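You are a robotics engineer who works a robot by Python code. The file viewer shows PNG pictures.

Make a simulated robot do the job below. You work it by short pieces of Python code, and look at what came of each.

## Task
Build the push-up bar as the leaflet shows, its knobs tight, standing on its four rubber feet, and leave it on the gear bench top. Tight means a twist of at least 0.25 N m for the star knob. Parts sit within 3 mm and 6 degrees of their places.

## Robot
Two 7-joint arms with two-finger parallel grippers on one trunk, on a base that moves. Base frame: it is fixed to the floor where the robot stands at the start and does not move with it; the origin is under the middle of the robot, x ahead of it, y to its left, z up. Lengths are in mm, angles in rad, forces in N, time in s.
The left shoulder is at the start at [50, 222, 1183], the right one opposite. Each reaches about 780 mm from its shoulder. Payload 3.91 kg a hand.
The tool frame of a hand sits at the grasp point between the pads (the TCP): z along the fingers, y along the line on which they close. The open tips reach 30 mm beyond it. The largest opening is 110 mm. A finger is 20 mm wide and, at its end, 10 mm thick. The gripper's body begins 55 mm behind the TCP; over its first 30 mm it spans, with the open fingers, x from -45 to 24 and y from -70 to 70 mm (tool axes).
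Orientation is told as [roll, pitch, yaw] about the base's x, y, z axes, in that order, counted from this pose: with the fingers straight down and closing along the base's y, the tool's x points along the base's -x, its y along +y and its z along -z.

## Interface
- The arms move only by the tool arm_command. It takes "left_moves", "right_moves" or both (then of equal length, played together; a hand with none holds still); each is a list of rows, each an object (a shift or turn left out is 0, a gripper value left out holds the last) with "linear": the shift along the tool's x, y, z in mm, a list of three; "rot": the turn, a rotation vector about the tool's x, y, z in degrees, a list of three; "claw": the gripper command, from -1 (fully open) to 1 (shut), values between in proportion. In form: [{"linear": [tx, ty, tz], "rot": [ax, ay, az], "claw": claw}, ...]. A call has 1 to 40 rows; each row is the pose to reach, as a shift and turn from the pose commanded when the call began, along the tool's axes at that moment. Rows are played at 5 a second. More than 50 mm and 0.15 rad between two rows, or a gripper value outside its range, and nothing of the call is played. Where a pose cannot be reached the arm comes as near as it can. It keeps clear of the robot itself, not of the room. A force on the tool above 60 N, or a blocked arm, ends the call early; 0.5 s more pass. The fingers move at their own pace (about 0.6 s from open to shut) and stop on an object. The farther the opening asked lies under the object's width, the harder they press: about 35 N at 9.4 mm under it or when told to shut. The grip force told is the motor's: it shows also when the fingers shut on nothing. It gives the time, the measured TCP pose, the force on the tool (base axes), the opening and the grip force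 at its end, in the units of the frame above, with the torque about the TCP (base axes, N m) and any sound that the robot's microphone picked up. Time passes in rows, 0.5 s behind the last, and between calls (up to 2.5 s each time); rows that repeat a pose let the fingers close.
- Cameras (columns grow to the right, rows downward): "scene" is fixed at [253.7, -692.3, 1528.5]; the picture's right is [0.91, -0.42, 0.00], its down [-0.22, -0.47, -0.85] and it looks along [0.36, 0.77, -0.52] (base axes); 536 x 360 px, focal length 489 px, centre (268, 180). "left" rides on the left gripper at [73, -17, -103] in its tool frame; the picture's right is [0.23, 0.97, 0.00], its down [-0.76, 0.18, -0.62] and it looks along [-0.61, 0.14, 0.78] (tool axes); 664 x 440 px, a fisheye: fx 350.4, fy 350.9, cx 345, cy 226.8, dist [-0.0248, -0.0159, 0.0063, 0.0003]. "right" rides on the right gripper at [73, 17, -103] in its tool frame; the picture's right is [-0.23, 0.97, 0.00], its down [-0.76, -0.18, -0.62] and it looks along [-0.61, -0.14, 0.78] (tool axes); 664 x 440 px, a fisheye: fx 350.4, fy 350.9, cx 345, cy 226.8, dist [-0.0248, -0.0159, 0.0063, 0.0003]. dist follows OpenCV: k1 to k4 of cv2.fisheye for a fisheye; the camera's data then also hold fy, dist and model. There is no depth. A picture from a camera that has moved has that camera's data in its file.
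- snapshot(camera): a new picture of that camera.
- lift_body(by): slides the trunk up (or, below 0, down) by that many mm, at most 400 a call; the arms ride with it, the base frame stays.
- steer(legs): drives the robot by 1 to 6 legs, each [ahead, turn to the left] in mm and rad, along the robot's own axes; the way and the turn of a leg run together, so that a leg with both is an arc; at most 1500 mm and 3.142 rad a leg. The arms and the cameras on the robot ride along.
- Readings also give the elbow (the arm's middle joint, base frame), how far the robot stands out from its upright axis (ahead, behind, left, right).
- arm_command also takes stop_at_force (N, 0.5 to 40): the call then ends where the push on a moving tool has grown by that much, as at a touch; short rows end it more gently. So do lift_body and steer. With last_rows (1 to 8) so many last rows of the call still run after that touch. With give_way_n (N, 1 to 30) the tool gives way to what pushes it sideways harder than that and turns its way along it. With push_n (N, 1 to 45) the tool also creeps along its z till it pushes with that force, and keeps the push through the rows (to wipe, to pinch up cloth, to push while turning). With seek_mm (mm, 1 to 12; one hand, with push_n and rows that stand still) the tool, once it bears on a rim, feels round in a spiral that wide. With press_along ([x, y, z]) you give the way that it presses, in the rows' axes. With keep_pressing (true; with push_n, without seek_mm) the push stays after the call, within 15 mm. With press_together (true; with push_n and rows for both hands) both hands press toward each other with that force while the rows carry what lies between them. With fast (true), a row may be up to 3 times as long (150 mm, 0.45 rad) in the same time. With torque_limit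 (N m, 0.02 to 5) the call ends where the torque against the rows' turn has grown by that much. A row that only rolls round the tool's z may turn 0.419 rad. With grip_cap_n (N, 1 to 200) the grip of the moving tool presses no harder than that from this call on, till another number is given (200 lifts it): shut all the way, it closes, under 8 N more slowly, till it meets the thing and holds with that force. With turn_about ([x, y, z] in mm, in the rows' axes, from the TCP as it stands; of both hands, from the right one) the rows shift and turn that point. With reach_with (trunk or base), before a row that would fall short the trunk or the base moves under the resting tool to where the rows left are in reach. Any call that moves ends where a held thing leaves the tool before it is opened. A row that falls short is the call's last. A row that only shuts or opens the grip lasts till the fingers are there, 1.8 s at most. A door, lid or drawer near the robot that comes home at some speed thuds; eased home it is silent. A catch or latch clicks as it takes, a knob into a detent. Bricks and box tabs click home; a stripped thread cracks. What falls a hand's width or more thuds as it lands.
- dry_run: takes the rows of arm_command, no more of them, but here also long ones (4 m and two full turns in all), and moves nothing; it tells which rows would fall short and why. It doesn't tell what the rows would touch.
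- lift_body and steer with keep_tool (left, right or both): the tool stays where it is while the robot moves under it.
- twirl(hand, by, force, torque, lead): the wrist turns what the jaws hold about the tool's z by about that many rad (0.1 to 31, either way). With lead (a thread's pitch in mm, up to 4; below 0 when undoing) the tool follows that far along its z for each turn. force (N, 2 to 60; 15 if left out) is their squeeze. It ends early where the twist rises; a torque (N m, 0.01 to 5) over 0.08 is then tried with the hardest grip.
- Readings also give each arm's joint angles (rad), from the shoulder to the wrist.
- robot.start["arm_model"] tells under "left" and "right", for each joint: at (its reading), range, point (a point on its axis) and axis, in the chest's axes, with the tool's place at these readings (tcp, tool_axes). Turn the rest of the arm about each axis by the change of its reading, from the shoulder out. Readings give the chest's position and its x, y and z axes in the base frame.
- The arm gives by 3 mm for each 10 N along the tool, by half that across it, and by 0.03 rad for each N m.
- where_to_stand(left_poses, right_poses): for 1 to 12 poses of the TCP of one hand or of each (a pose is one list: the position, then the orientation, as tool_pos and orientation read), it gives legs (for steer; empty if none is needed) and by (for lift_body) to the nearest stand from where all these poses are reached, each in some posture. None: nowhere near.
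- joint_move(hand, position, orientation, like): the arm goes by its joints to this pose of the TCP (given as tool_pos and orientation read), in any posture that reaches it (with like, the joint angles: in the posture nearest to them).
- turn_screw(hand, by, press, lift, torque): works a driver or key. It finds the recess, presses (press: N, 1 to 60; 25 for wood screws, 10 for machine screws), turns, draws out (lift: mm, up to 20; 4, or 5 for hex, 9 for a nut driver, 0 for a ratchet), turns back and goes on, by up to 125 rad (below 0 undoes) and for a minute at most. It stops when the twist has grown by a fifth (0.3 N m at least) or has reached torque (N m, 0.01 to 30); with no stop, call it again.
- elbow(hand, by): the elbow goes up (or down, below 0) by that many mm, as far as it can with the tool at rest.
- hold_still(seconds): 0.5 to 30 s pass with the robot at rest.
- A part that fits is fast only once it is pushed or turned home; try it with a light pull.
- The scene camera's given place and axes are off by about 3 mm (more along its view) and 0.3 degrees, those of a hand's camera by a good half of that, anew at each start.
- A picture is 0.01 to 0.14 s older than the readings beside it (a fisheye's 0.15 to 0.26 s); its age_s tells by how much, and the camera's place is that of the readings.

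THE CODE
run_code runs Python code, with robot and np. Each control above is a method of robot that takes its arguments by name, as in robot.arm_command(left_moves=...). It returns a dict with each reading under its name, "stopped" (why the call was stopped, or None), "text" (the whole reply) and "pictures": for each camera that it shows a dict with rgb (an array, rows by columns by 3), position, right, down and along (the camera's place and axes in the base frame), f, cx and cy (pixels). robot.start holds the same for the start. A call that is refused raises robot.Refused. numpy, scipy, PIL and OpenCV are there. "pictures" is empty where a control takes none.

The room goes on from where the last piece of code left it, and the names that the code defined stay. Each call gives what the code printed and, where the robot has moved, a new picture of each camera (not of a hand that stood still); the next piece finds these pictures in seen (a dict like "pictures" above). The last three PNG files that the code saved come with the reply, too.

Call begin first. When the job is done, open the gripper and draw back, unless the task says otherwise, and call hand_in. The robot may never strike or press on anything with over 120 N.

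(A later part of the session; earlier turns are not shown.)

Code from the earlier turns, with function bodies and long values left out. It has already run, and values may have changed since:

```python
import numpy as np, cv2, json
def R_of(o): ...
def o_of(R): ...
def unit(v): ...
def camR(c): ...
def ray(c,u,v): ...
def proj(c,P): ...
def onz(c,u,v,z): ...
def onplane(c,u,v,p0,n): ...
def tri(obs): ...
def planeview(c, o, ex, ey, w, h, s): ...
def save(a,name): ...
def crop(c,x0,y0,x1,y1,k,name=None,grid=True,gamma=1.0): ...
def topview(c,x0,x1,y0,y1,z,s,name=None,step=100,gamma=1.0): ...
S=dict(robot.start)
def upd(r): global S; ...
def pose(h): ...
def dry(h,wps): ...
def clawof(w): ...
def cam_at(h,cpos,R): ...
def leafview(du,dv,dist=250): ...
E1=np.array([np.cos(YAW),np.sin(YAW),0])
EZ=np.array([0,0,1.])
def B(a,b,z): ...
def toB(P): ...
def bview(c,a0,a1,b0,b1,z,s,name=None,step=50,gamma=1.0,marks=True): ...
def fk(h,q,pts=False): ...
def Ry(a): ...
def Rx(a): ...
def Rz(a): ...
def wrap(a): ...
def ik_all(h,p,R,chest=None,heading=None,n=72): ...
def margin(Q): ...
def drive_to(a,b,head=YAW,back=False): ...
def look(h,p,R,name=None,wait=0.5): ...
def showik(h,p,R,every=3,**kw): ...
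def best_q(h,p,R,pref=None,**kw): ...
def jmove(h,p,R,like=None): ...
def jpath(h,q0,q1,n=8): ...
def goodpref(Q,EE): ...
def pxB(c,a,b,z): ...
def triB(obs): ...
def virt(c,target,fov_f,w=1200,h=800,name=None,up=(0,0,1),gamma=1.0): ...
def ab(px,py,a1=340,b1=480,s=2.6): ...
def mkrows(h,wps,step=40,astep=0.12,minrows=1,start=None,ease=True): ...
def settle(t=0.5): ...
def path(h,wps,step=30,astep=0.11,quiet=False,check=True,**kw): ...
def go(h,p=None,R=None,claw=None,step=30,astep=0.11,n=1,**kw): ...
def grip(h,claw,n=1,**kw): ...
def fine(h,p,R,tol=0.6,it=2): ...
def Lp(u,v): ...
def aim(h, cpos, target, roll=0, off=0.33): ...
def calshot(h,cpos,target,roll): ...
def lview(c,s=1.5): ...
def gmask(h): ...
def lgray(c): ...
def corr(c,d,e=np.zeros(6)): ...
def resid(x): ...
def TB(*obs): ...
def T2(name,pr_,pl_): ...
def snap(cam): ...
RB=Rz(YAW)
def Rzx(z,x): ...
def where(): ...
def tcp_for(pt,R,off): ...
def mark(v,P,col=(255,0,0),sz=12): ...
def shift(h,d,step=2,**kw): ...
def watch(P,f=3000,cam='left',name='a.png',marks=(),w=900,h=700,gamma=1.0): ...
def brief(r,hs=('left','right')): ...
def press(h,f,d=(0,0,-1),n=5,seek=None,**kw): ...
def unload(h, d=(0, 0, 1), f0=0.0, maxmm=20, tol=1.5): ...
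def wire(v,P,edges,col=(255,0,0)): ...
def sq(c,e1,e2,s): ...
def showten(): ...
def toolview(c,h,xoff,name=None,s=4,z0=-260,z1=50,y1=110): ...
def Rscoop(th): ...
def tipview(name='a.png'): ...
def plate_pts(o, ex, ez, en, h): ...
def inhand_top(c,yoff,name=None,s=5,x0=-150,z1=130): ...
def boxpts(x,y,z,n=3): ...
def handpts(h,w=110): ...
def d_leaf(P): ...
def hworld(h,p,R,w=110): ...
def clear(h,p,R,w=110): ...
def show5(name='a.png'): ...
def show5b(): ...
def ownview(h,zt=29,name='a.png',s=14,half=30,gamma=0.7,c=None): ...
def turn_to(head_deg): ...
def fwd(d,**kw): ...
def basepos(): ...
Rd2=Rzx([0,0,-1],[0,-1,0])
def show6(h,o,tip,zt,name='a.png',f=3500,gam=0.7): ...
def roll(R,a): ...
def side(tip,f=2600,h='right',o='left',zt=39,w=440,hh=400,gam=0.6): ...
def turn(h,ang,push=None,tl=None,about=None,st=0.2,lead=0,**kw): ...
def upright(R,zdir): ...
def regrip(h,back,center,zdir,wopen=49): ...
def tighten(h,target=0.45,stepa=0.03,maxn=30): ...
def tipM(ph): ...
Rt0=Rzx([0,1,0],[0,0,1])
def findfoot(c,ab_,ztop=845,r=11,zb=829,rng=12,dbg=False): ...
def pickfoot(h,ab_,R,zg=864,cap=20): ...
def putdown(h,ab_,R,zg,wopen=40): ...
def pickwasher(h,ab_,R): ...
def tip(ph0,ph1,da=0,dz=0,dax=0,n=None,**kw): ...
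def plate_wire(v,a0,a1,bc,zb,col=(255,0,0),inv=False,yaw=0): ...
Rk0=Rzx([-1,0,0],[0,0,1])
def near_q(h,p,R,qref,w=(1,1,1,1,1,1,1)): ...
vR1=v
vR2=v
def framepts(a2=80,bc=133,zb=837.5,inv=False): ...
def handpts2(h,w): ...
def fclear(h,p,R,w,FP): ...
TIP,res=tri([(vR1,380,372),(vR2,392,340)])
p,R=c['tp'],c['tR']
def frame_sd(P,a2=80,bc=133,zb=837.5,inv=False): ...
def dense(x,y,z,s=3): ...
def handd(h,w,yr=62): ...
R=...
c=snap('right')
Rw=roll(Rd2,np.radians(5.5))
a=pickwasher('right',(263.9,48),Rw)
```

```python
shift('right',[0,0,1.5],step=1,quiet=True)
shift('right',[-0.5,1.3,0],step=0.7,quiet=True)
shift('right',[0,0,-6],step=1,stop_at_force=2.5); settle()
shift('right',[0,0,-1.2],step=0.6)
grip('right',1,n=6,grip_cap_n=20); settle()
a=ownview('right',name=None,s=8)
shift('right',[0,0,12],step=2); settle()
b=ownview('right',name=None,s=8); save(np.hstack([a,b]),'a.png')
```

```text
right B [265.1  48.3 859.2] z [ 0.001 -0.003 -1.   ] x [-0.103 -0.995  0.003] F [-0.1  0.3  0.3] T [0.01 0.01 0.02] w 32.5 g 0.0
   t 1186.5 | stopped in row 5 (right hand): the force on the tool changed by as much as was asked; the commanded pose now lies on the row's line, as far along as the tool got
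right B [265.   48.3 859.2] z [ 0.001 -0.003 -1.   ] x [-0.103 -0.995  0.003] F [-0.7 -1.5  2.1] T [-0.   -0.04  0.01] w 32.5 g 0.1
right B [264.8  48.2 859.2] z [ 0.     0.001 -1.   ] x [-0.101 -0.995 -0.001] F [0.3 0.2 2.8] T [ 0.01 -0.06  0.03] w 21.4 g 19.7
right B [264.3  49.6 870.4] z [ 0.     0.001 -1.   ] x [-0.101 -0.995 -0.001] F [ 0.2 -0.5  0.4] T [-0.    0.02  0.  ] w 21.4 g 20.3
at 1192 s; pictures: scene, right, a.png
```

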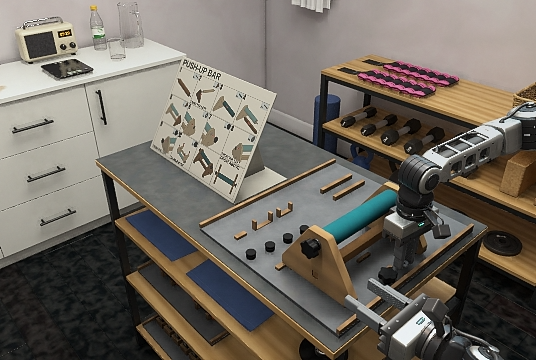

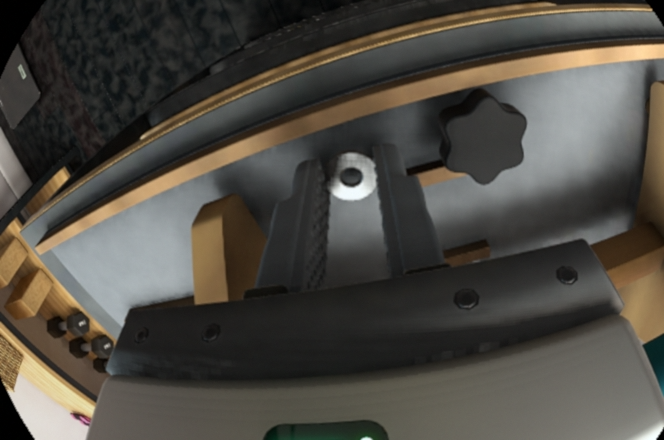

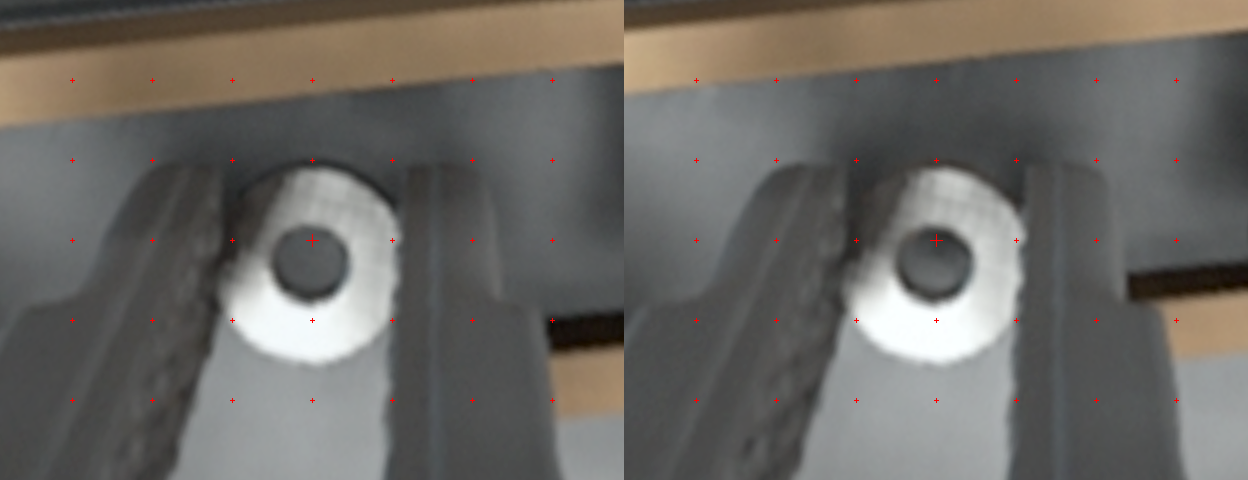

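```python
go('right',B(260,42,940),Rw,step=12,quiet=True)
go('right',B(290,40,1030),Rw,step=20,quiet=True)
go('right',B(440,110,1010),Rzx([-1,0,-0.8],[0,0,1]),step=20,astep=0.1,quiet=True)
WOFF=np.array([-3,-0.3,29])
go('right',tcp_for(TIP+E1*30,Rk0,WOFF),Rk0,step=15,astep=0.09); print(np.round(S['right_joint angles'],2),toB(S['right_elbow']))
go('left',B(200,-40,940),Rt0,claw=-1,step=30,quiet=True)
go('left',B(350,-30,925),Rt0,step=30,quiet=True)
go('left',B(355,30,915),Rt0,step=15,stop_at_force=4); print(np.round(S['left_joint angles'],2),toB(S['left_elbow']))
go('right',tcp_for(TIP+E1*8,Rk0,WOFF),Rk0,step=4,stop_at_force=2); settle()
def show7(h,o,tip,off,name='a.png',f=3500,gam=0.7):
    c=snap(h); co=snap(o); p,R=c['tp'],c['tR']
    zs=(R.T@(tip-p))[2]
    a0=ownview(h,zt=zs,name=None,s=10,half=28,c=c,gamma=gam)
    v=virt(co,tip,f,700,560,gamma=gam); mark(v,tip,(0,255,0)); mark(v,p+R@np.array(off))
    save(np.hstack([a0,v['rgb']]),name); print('tip in tool',(R.T@(tip-p)).round(1)); return c,v
c,v=show7('right','left',TIP,WOFF)
```

```text
right B [405.  135.7 945.3] z [-1.    -0.002 -0.001] x [-0.001  0.006  1.   ] F [ 0.2 -1.   1.1] T [ 0.01  0.01 -0.01] w 21.4 g 20.3
[ 0.7   0.6  -0.79  1.18  2.48 -1.19  1.46] [ 687.6 -135.3  989.4]
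left B [355.2  28.  912.1] z [-0.     1.     0.002] x [ 0.002 -0.002  1.   ] F [ 0.5 -0.3 -0.2] T [-0.02 -0.    0.  ] w 109.5 g 0.1
[ 0.35  0.12 -1.37  1.75 -1.18 -1.37 -1.7 ] [  72.7 -225.7  893.6]
right B [381.4 132.4 945.9] z [-1.    -0.001 -0.002] x [-0.002  0.004  1.   ] F [ 0.2 -0.4  0.3] T [0.03 0.   0.01] w 21.4 g 21.1
tip in tool [-4.8  1.9 35.7]
at 1213 s; pictures: scene, right, left, a.png
```

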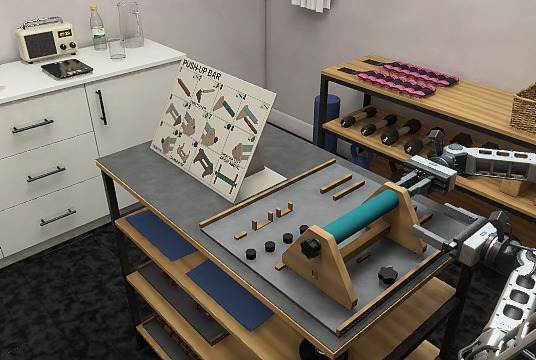

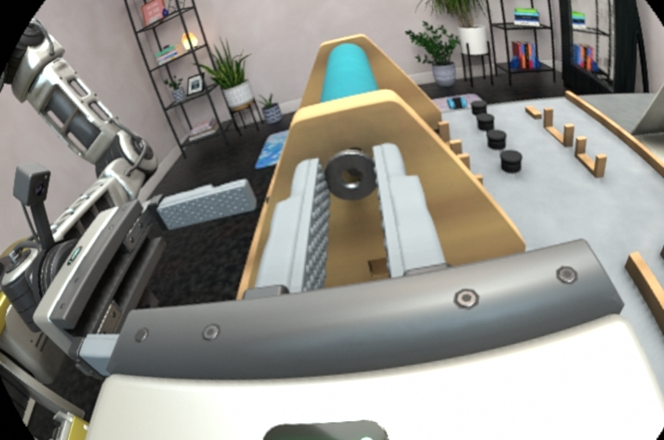

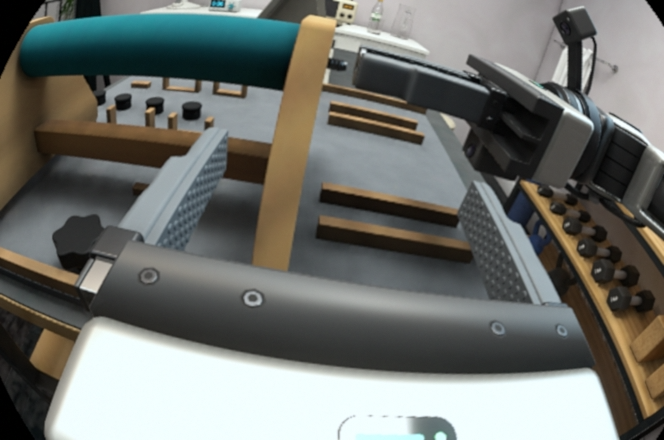

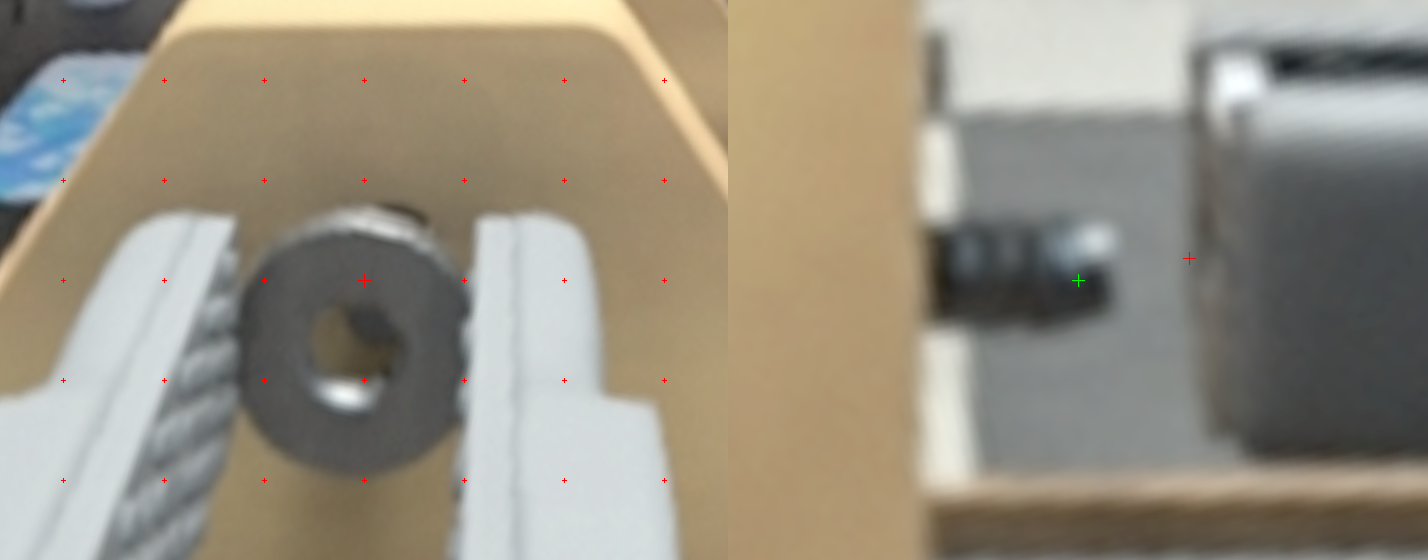

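```python
shift('right',[-2,2.0,0.3],step=0.7); settle()
c,v=show7('right','left',TIP+np.array(E1*1.5+EZ*1),WOFF,name='a.png')
r=shift('right',[-17,0,0],step=0.8,stop_at_force=2); settle()
c,v=show7('right','left',TIP+np.array(E1*1.5+EZ*1),WOFF,name='b.png')
```

```text
right B [380.9 135.6 946. ] z [-1.    -0.001 -0.002] x [-0.002  0.005  1.   ] F [0.5 0.2 0.3] T [ 0.    0.   -0.01] w 21.4 g 20.6
tip in tool [-5.1 -0.5 33.3]
right B [364.7 135.  943.7] z [-1.    -0.002 -0.002] x [-0.002  0.004  1.   ] F [ 0.9 -1.  -1.1] T [ 0.03 -0.05  0.03] w 21.4 g 20.4
tip in tool [-1.8 -0.7 17.2]
at 1220 s; pictures: scene, right, a.png, b.png
```

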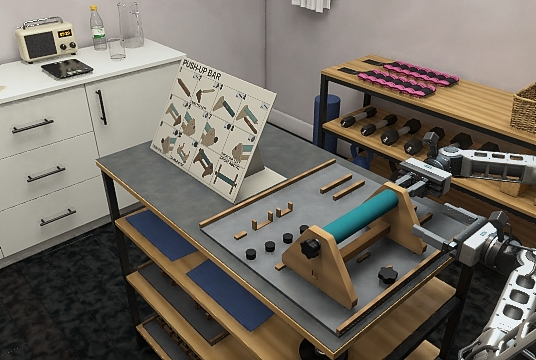

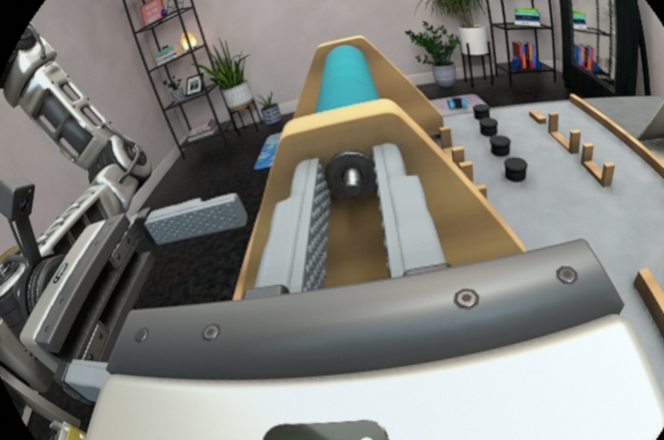

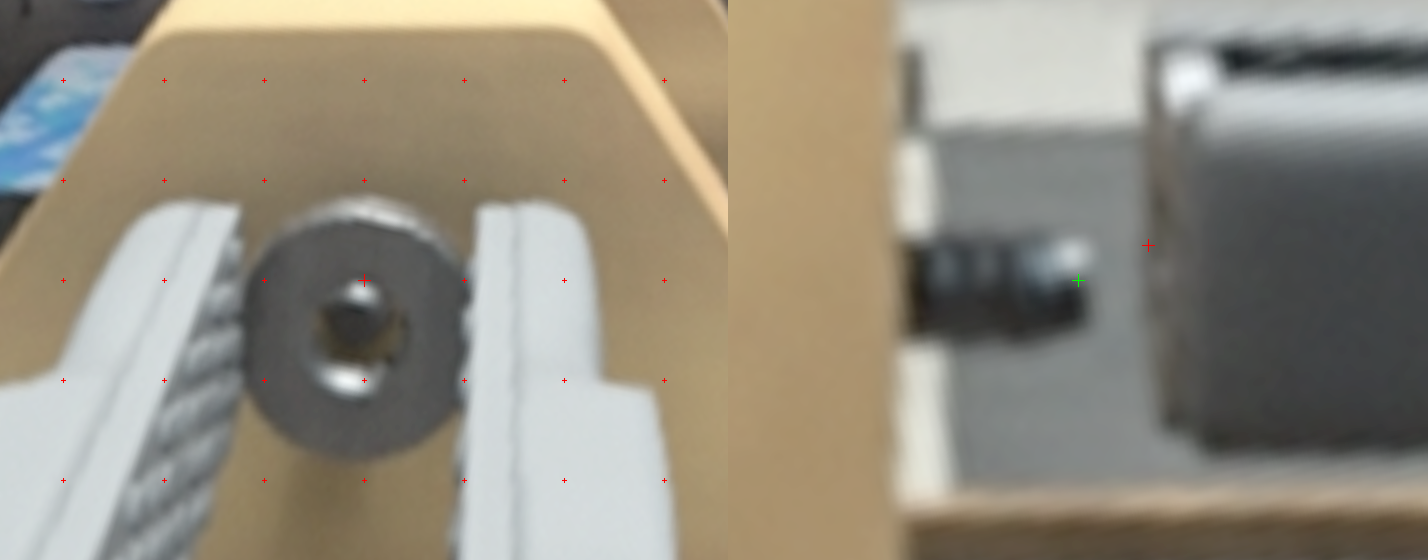

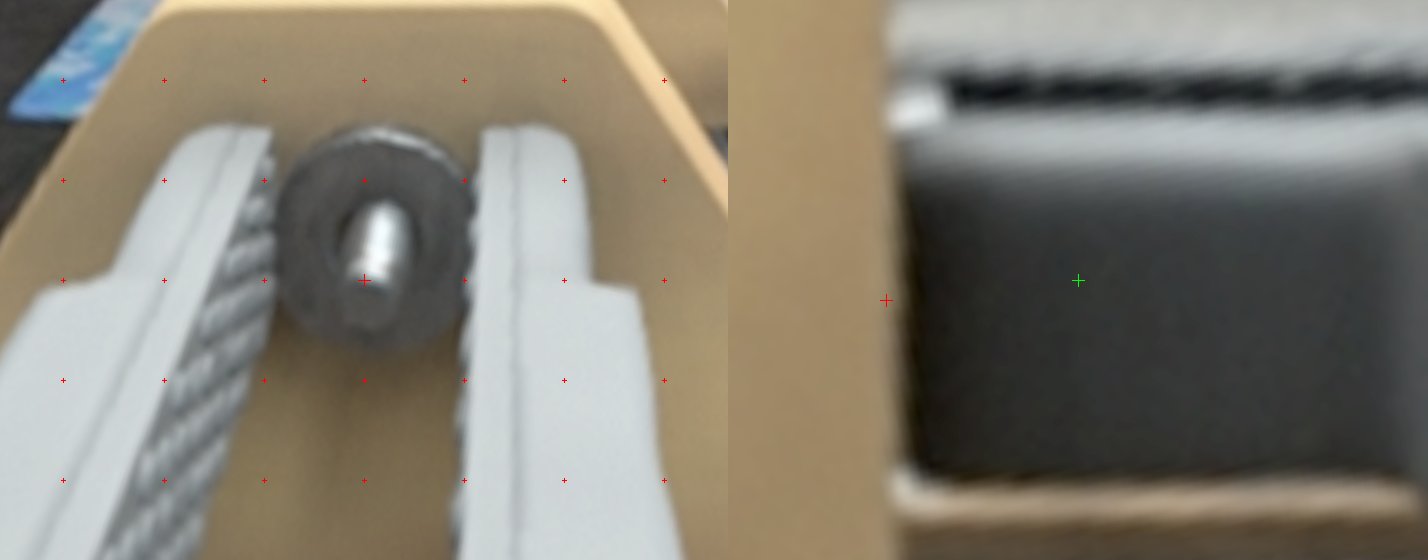

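```python
upd(robot.arm_command(right_moves=[{'claw':clawof(30)}]*2,grip_cap_n=200)); settle()
shift('right',[22,0,0],step=2); settle()
c,v=show7('right','left',TIP+np.array(E1*1.5+EZ*1),WOFF,name='a.png')
```

```text
right B [385.  134.8 945.6] z [-1.    -0.001 -0.002] x [-0.002  0.005  1.   ] F [-0.2 -0.6 -0.7] T [ 0.   -0.03 -0.04] w 29.4 g 0.2
tip in tool [-2.8 -0.2 37.6]
at 1224 s; pictures: scene, right, a.png
```

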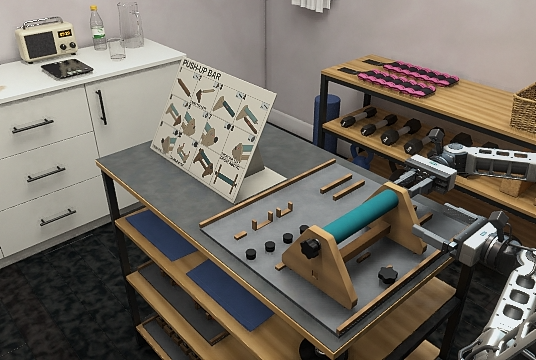

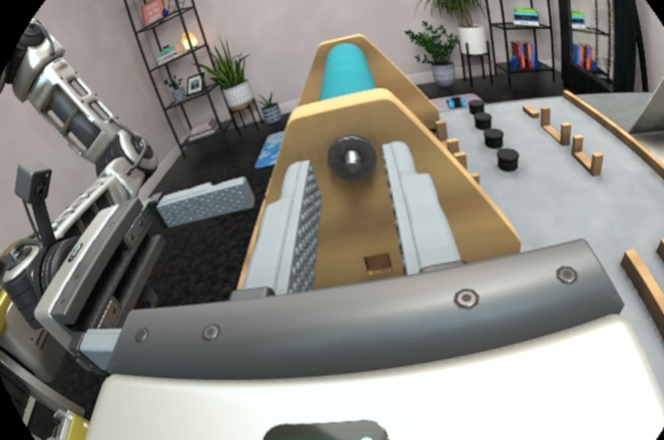

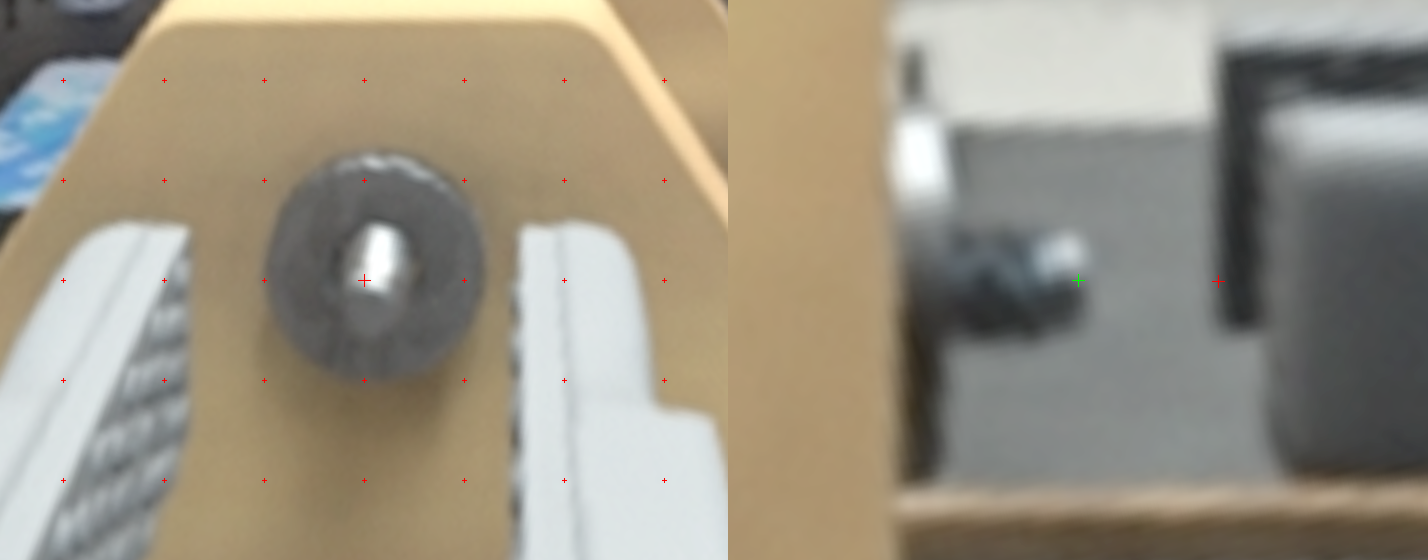

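```python
TIP2=B(347,135,941.8)
go('left',B(350,-35,925),Rt0,step=20,quiet=True)
go('left',B(200,-45,940),Rt0,step=35,quiet=True,claw=clawof(50))
go('left',B(20,-40,940),Rt0,step=35,quiet=True)
go('right',B(410,135,946),Rk0,step=10,quiet=True)
go('right',B(440,110,1010),Rzx([-1,0,-0.8],[0,0,1]),step=25,quiet=True,claw=clawof(50))
go('right',B(270,40,1030),Rd2,step=30,astep=0.12,quiet=True)
go('right',B(206,42,960),Rd2,step=25,quiet=True)
go('right',B(205.5,46,905),Rd2,step=10,stop_at_force=3); settle()
c=snap('right'); bview(c,165,245,10,90,851,10,name='a.png',step=10,gamma=0.6)
clear('right',B(205.5,46,868),Rd2,50)
```

```text
right B [205.4  48.4 904.8] z [-0.003 -0.006 -1.   ] x [-0.004 -1.     0.006] F [ 0.1  0.5 -0.1] T [-0.05  0.    0.01] w 50.6 g 0.1
clear: leaflet 395 lowest 838 other hand 101
at 1243 s; pictures: scene, right, left, a.png
```

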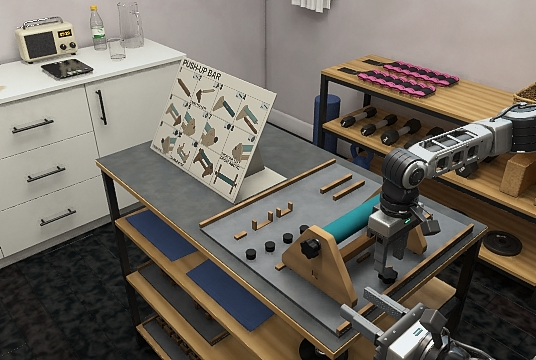

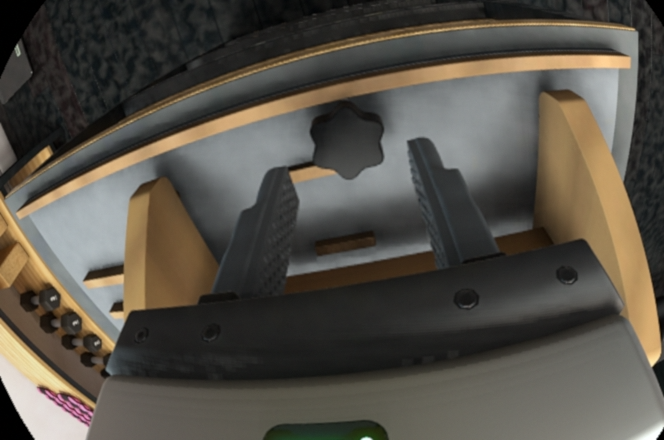

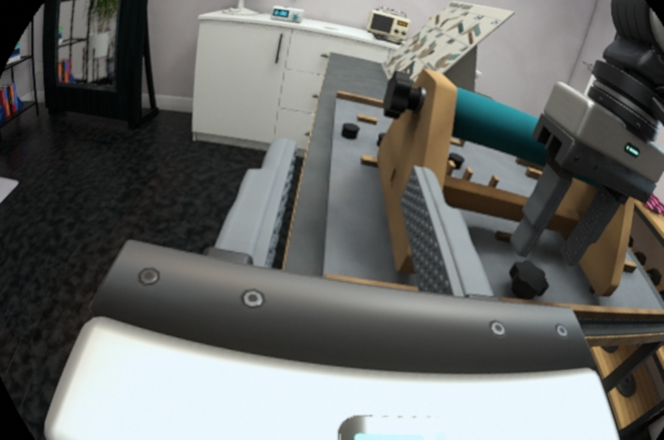

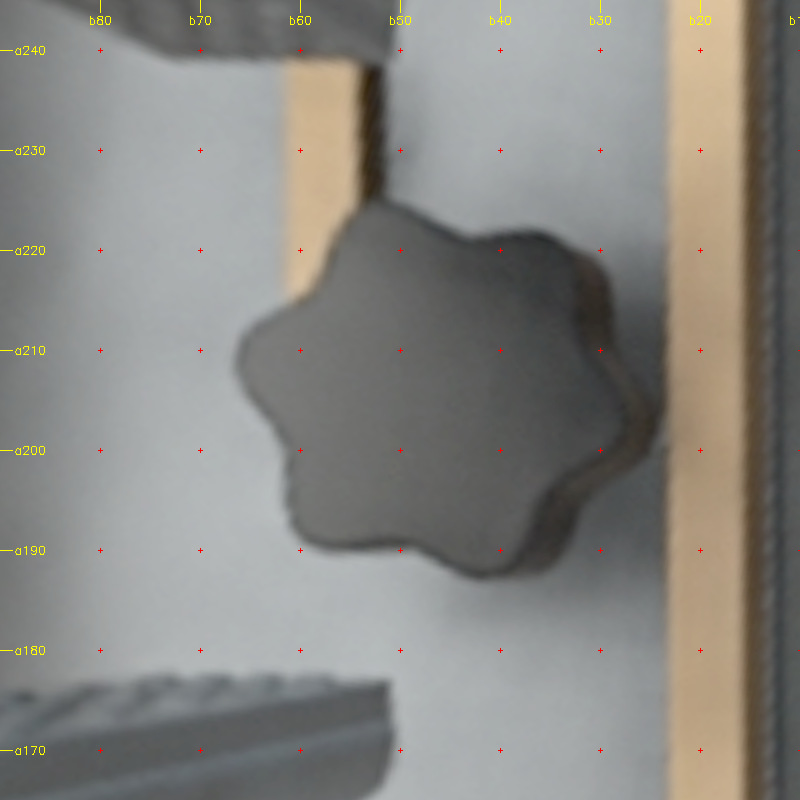

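```python
Rw=roll(Rd2,np.radians(8))
go('right',B(206.2,47,885),Rw,step=5,quiet=True); fine('right',B(206.2,47,883),Rw)
go('right',B(206.2,47,868),Rw,step=1.5,stop_at_force=3); settle()
a=ownview('right',zt=17,name=None,s=8)
grip('right',clawof(42),n=2); grip('right',1,n=6,grip_cap_n=15); grip('right',1,n=4,grip_cap_n=200); settle()
shift('right',[0,0,15],step=3); settle()
b=ownview('right',zt=17,name=None,s=8,gamma=0.55); save(np.hstack([a,b]),'a.png')
```

```text
right at [205.5  46.4 882. ] err [-0.7 -0.6 -1. ] [ 0.001 -0.002  0.002]
right B [206.7  48.1 868.6] z [-0.001 -0.001 -1.   ] x [-0.143 -0.99   0.001] F [-0.6  0.1  0.1] T [0.02 0.02 0.  ] w 50.6 g 0.0
right B [206.8  48.1 868.6] z [-0.001 -0.001 -1.   ] x [-0.143 -0.99   0.001] F [-0.1  0.1 -0.3] T [0.02 0.   0.01] w 41.5 g 0.1
right B [206.7  48.1 868.5] z [-0.001 -0.001 -1.   ] x [-0.143 -0.99   0.001] F [ 0.5 -0.1  1.2] T [0.   0.   0.02] w 35.2 g 13.6
right B [206.8  48.2 868.5] z [-0.001 -0.001 -1.   ] x [-0.143 -0.99   0.001] F [-0.  -0.4 -0.9] T [0.02 0.04 0.02] w 34.8 g 33.4
right B [208.2  44.7 883.1] z [-0.001 -0.001 -1.   ] x [-0.143 -0.99   0.001] F [-0.2 -0.4 -0.1] T [-0.02 -0.02  0.  ] w 34.8 g 33.3
at 1255 s; pictures: scene, right, a.png
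```

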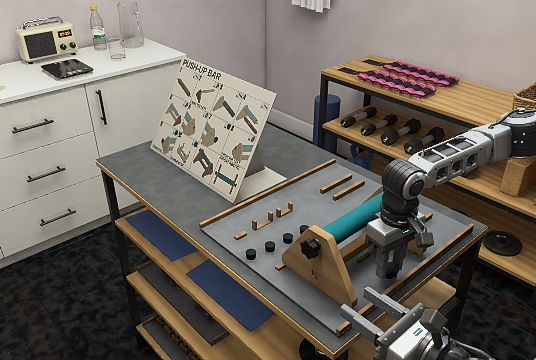

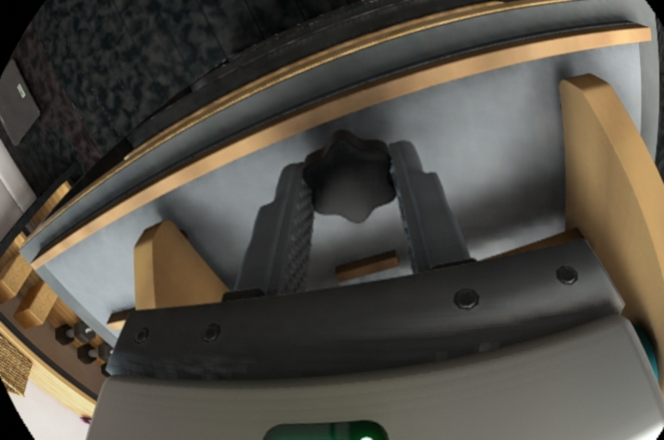

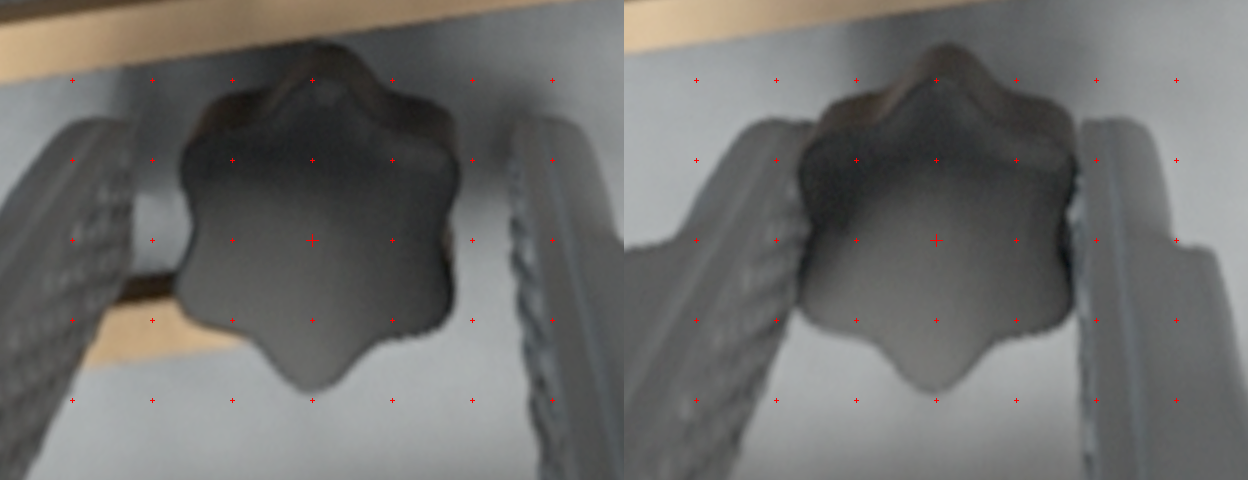

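```python
go('right',B(207,42,950),Rw,step=15,quiet=True)
go('right',B(260,40,1035),Rw,step=25,quiet=True)
go('right',B(450,110,1020),Rzx([-1,0,-0.8],[0,0,1]),step=25,astep=0.11,quiet=True)
KOFF=np.array([0.5,0,39.5])
go('right',tcp_for(TIP2+E1*30,Rk0,KOFF),Rk0,step=15,astep=0.1); print(np.round(S['right_joint angles'],2),toB(S['right_elbow']))
go('left',B(200,-40,940),Rt0,claw=-1,step=35,quiet=True)
go('left',B(350,-30,925),Rt0,step=35,quiet=True)
go('left',B(362,35,912),Rt0,step=15,stop_at_force=4)
go('right',tcp_for(TIP2+E1*5,Rk0,KOFF),Rk0,step=3,stop_at_force=2); settle()
c,v=show7('right','left',TIP2,KOFF,gam=0.55)
print(near_q('right',pose('right')[0],roll(Rk0,0.5),np.array(S['right_joint angles'])).round(2))
```

```text
right B [416.1 133.2 940.8] z [-1.    -0.001 -0.006] x [-0.006  0.002  1.   ] F [ 0.   0.1 -0.3] T [-0.02  0.01  0.  ] w 34.8 g 33.4
[ 0.68  0.6  -0.75  1.17  2.46 -1.23  1.46] [ 687.6 -140.2  986.6]
left B [361.1  37.7 909.9] z [ 0.006  1.    -0.001] x [-0.003  0.001  1.   ] F [-0.1 -0.2 -0.5] T [-0.05  0.03 -0.01] w 109.7 g 0.0
right B [392.8 134.1 941.5] z [-1.    -0.003  0.006] x [0.006 0.003 1.   ] F [ 0.2 -0.2 -0.1] T [ 0.01  0.01 -0.01] w 34.8 g 33.8
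tip in tool [-0.8  0.9 45.7]
[ 0.72  0.59 -0.86  1.19  2.52 -1.15  1.93]
at 1275 s; pictures: scene, right, left, a.png
```

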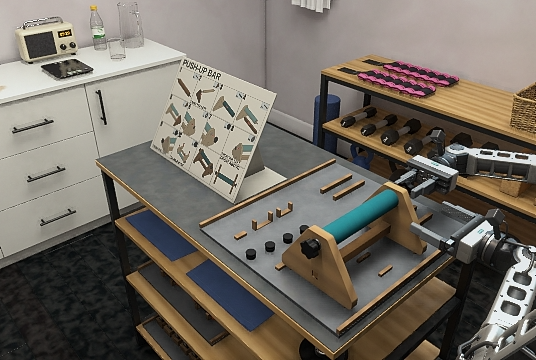

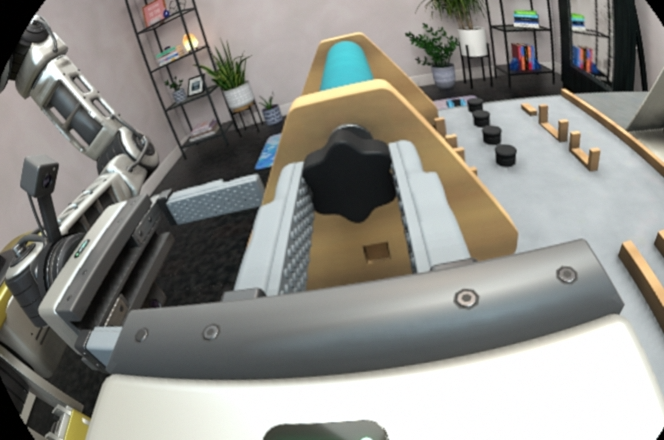

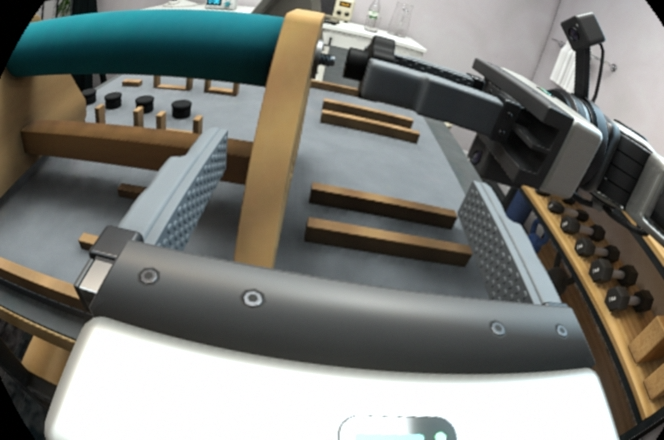

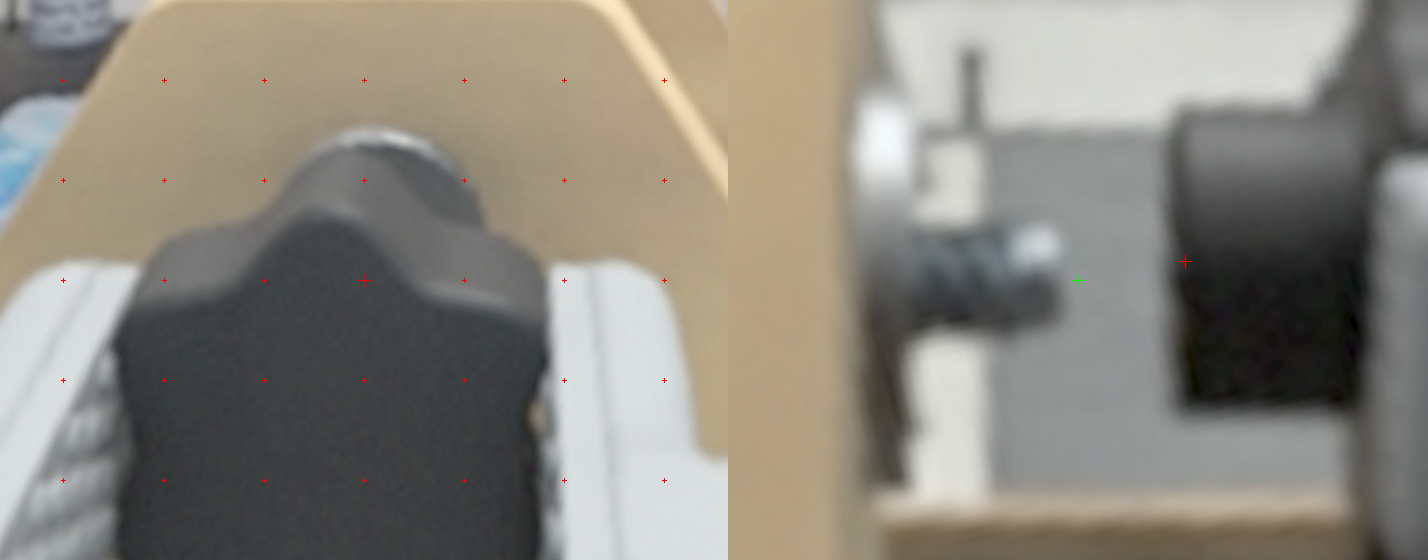

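```python
shift('right',[-3,0,-0.8],step=0.7); settle()
c,v=show7('right','left',TIP2,KOFF,gam=0.55,name='a.png')
r=shift('right',[-12,0,0],step=0.6,stop_at_force=2); brief(settle(),('right',))
c,v=show7('right','left',TIP2,KOFF,gam=0.55,name='b.png')
```

```text
right B [388.7 134.  941.7] z [-1.    -0.001  0.006] x [0.006 0.003 1.   ] F [-0.1 -0.7  0.2] T [-0.    0.02  0.02] w 34.8 g 33.5
tip in tool [-0.1  0.4 41.7]
right B [381.1 133.9 940.5] z [-1.    -0.002  0.005] x [0.005 0.004 1.   ] F [-0.5 -0.4  0.1] T [-0.04 -0.03  0.1 ] w 34.8 g 32.9
   t 1280.8 | stopped in row 18 (right hand): the force on the tool changed by as much as was asked; the commanded pose now lies on the row's line, as far along as the tool got
right B [380.9 133.9 940.8] z [-1.    -0.004  0.002] x [0.002 0.003 1.   ] F [ 0.2  0.6 -1.3] T [-0.   -0.1   0.04] w 34.8 g 33.7
tip in tool [ 0.2  0.6 33.5]
at 1281 s; pictures: scene, right, a.png, b.png
```

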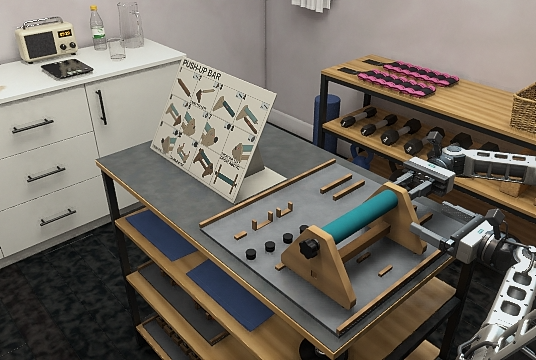

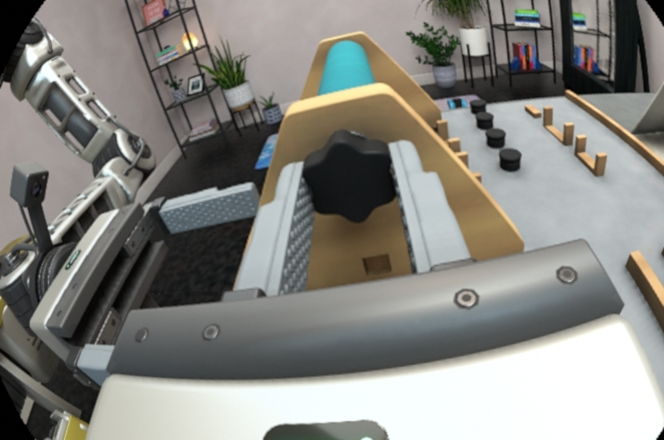

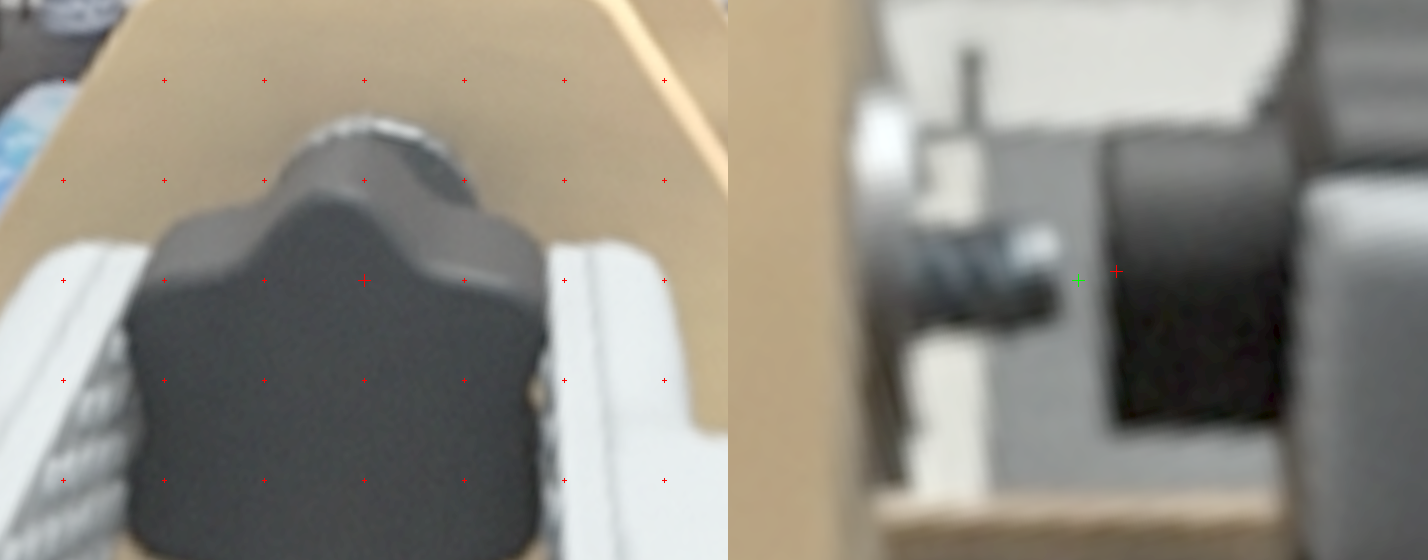

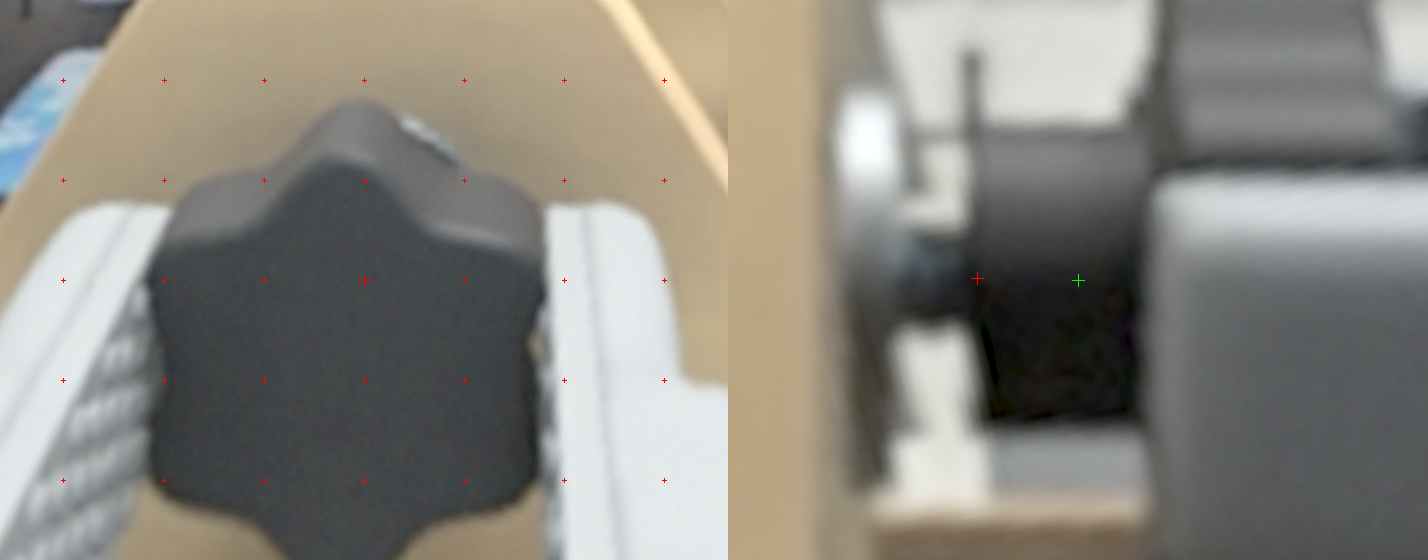

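```python
go('left',B(355,-35,925),Rt0,step=20,quiet=True)
go('left',B(200,-40,930),Rt0,step=35,quiet=True,claw=clawof(50))
go('left',B(89,-10,905),Rt0,step=25,quiet=True)
go('left',B(89,84,899),Rt0,step=5,stop_at_force=3); settle()
fine('left',B(88.5,84,899.5),Rt0)
v=watch(B(89,110,940),f=1500,cam='left',name=None,w=700,h=600); plate_wire(v,79.5,97.5,133.5,837.5); save(v['rgb'],'a.png')
```

```text
left B [ 89.4  85.2 899.2] z [-0.005  1.     0.   ] x [ 0.001 -0.     1.   ] F [0.1 0.1 0.6] T [ 0.02 -0.02  0.03] w 49.6 g 0.1
left at [ 88.8  84.1 900.6] err [0.3 0.1 1.1] [ 0.002 -0.002 -0.004]
at 1294 s; pictures: scene, right, left, a.png
```

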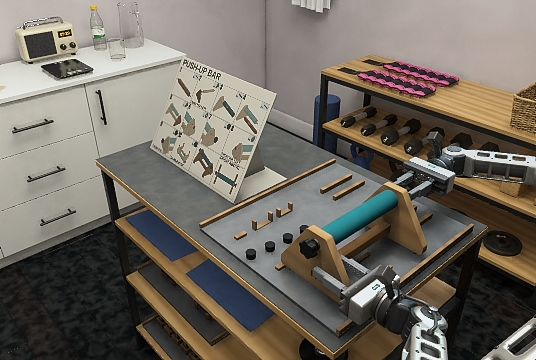

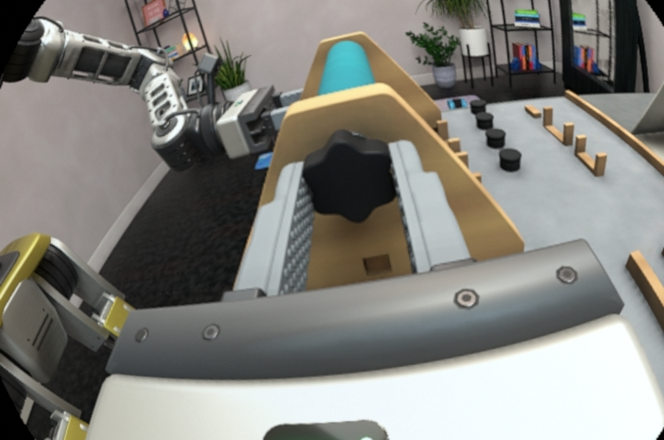

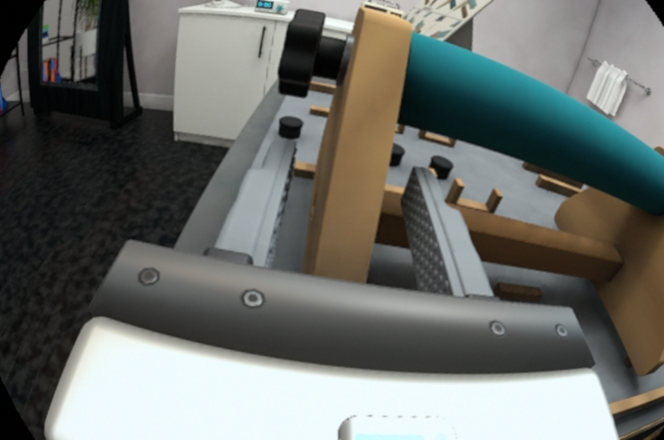

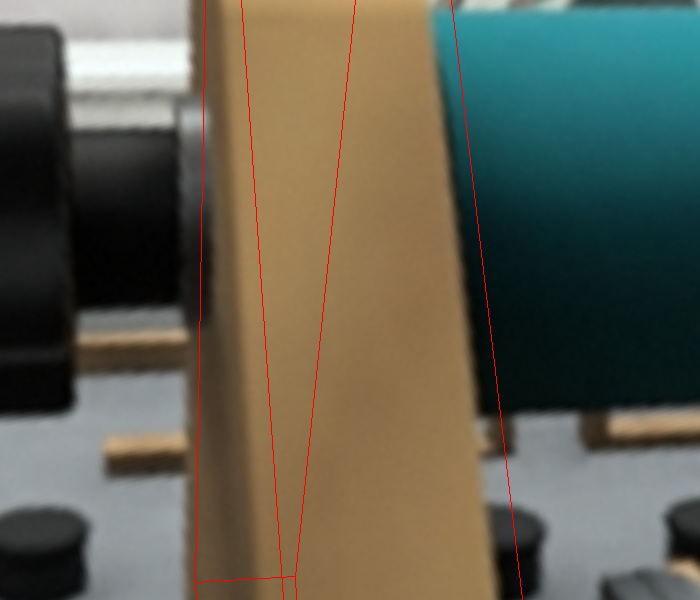

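```python
shift('left',[-1.3,0,0],step=0.7,quiet=True)
grip('left',clawof(26),n=2); grip('left',1,n=6,grip_cap_n=15); grip('left',1,n=4,grip_cap_n=200); brief(settle())
press('right',3,d=(-1,0,0),n=6); brief(settle())
KA=np.array([0.5,0,39.5])
p,R=pose('right')
dry('right',[dict(R=roll(R,-1.2)),dict(R=roll(R,-2.35)),dict(R=roll(R,-1.2)),dict(R=R),dict(R=roll(R,1.45))])
print([round(float((handd('right',35)@roll(R,a).T+p)[:,2].min())) for a in (-2.2,-2.3,-2.35,-2.44)])
```

```text
left B [ 87.1  84.3 899.7] z [0.003 1.    0.   ] x [-0.003 -0.     1.   ] F [0.6 0.1 0.1] T [-0.01  0.   -0.01] w 25.8 g 0.0
left B [ 87.   85.1 898.9] z [-0.004  1.     0.001] x [ 0.    -0.001  1.   ] F [-3.2 -0.2 -0.1] T [-0.03  0.01  0.13] w 18.0 g 12.7
left B [ 87.   85.1 898.9] z [-0.001  1.    -0.   ] x [-0.  0.  1.] F [-2.3 -0.5  0.8] T [ 0.02 -0.01  0.26] w 17.5 g 34.7
left B [ 87.   85.1 898.9] z [-0.003  1.     0.001] x [-0.    -0.001  1.   ] F [-2.3 -0.7  0. ] T [-0.03  0.01  0.17] w 17.5 g 35.3
right B [381.2 134.5 940.6] z [-1.    -0.002  0.004] x [0.004 0.003 1.   ] F [ 1.1  0.2 -1.9] T [ 0.02 -0.08  0.06] w 34.8 g 32.8
right B [381.2 134.5 940.5] z [-1.     0.001  0.003] x [0.003 0.002 1.   ] F [ 3.7 -0.2 -0.5] T [-0.   -0.05  0.  ] w 34.8 g 33.2
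left B [ 87.   85.2 898.9] z [-0.003  1.     0.   ] x [-0.001 -0.     1.   ] F [-3.6 -1.3  0.6] T [-0.03 -0.05  0.16] w 17.5 g 35.1
right B [381.2 134.5 940.5] z [-1.    -0.001  0.006] x [0.006 0.004 1.   ] F [ 3.5  0.1 -1. ] T [ 0.   -0.05  0.05] w 34.8 g 33.4
every row is in reach
[876, 869, 866, 861]
at 1301 s; pictures: scene, right, left
```

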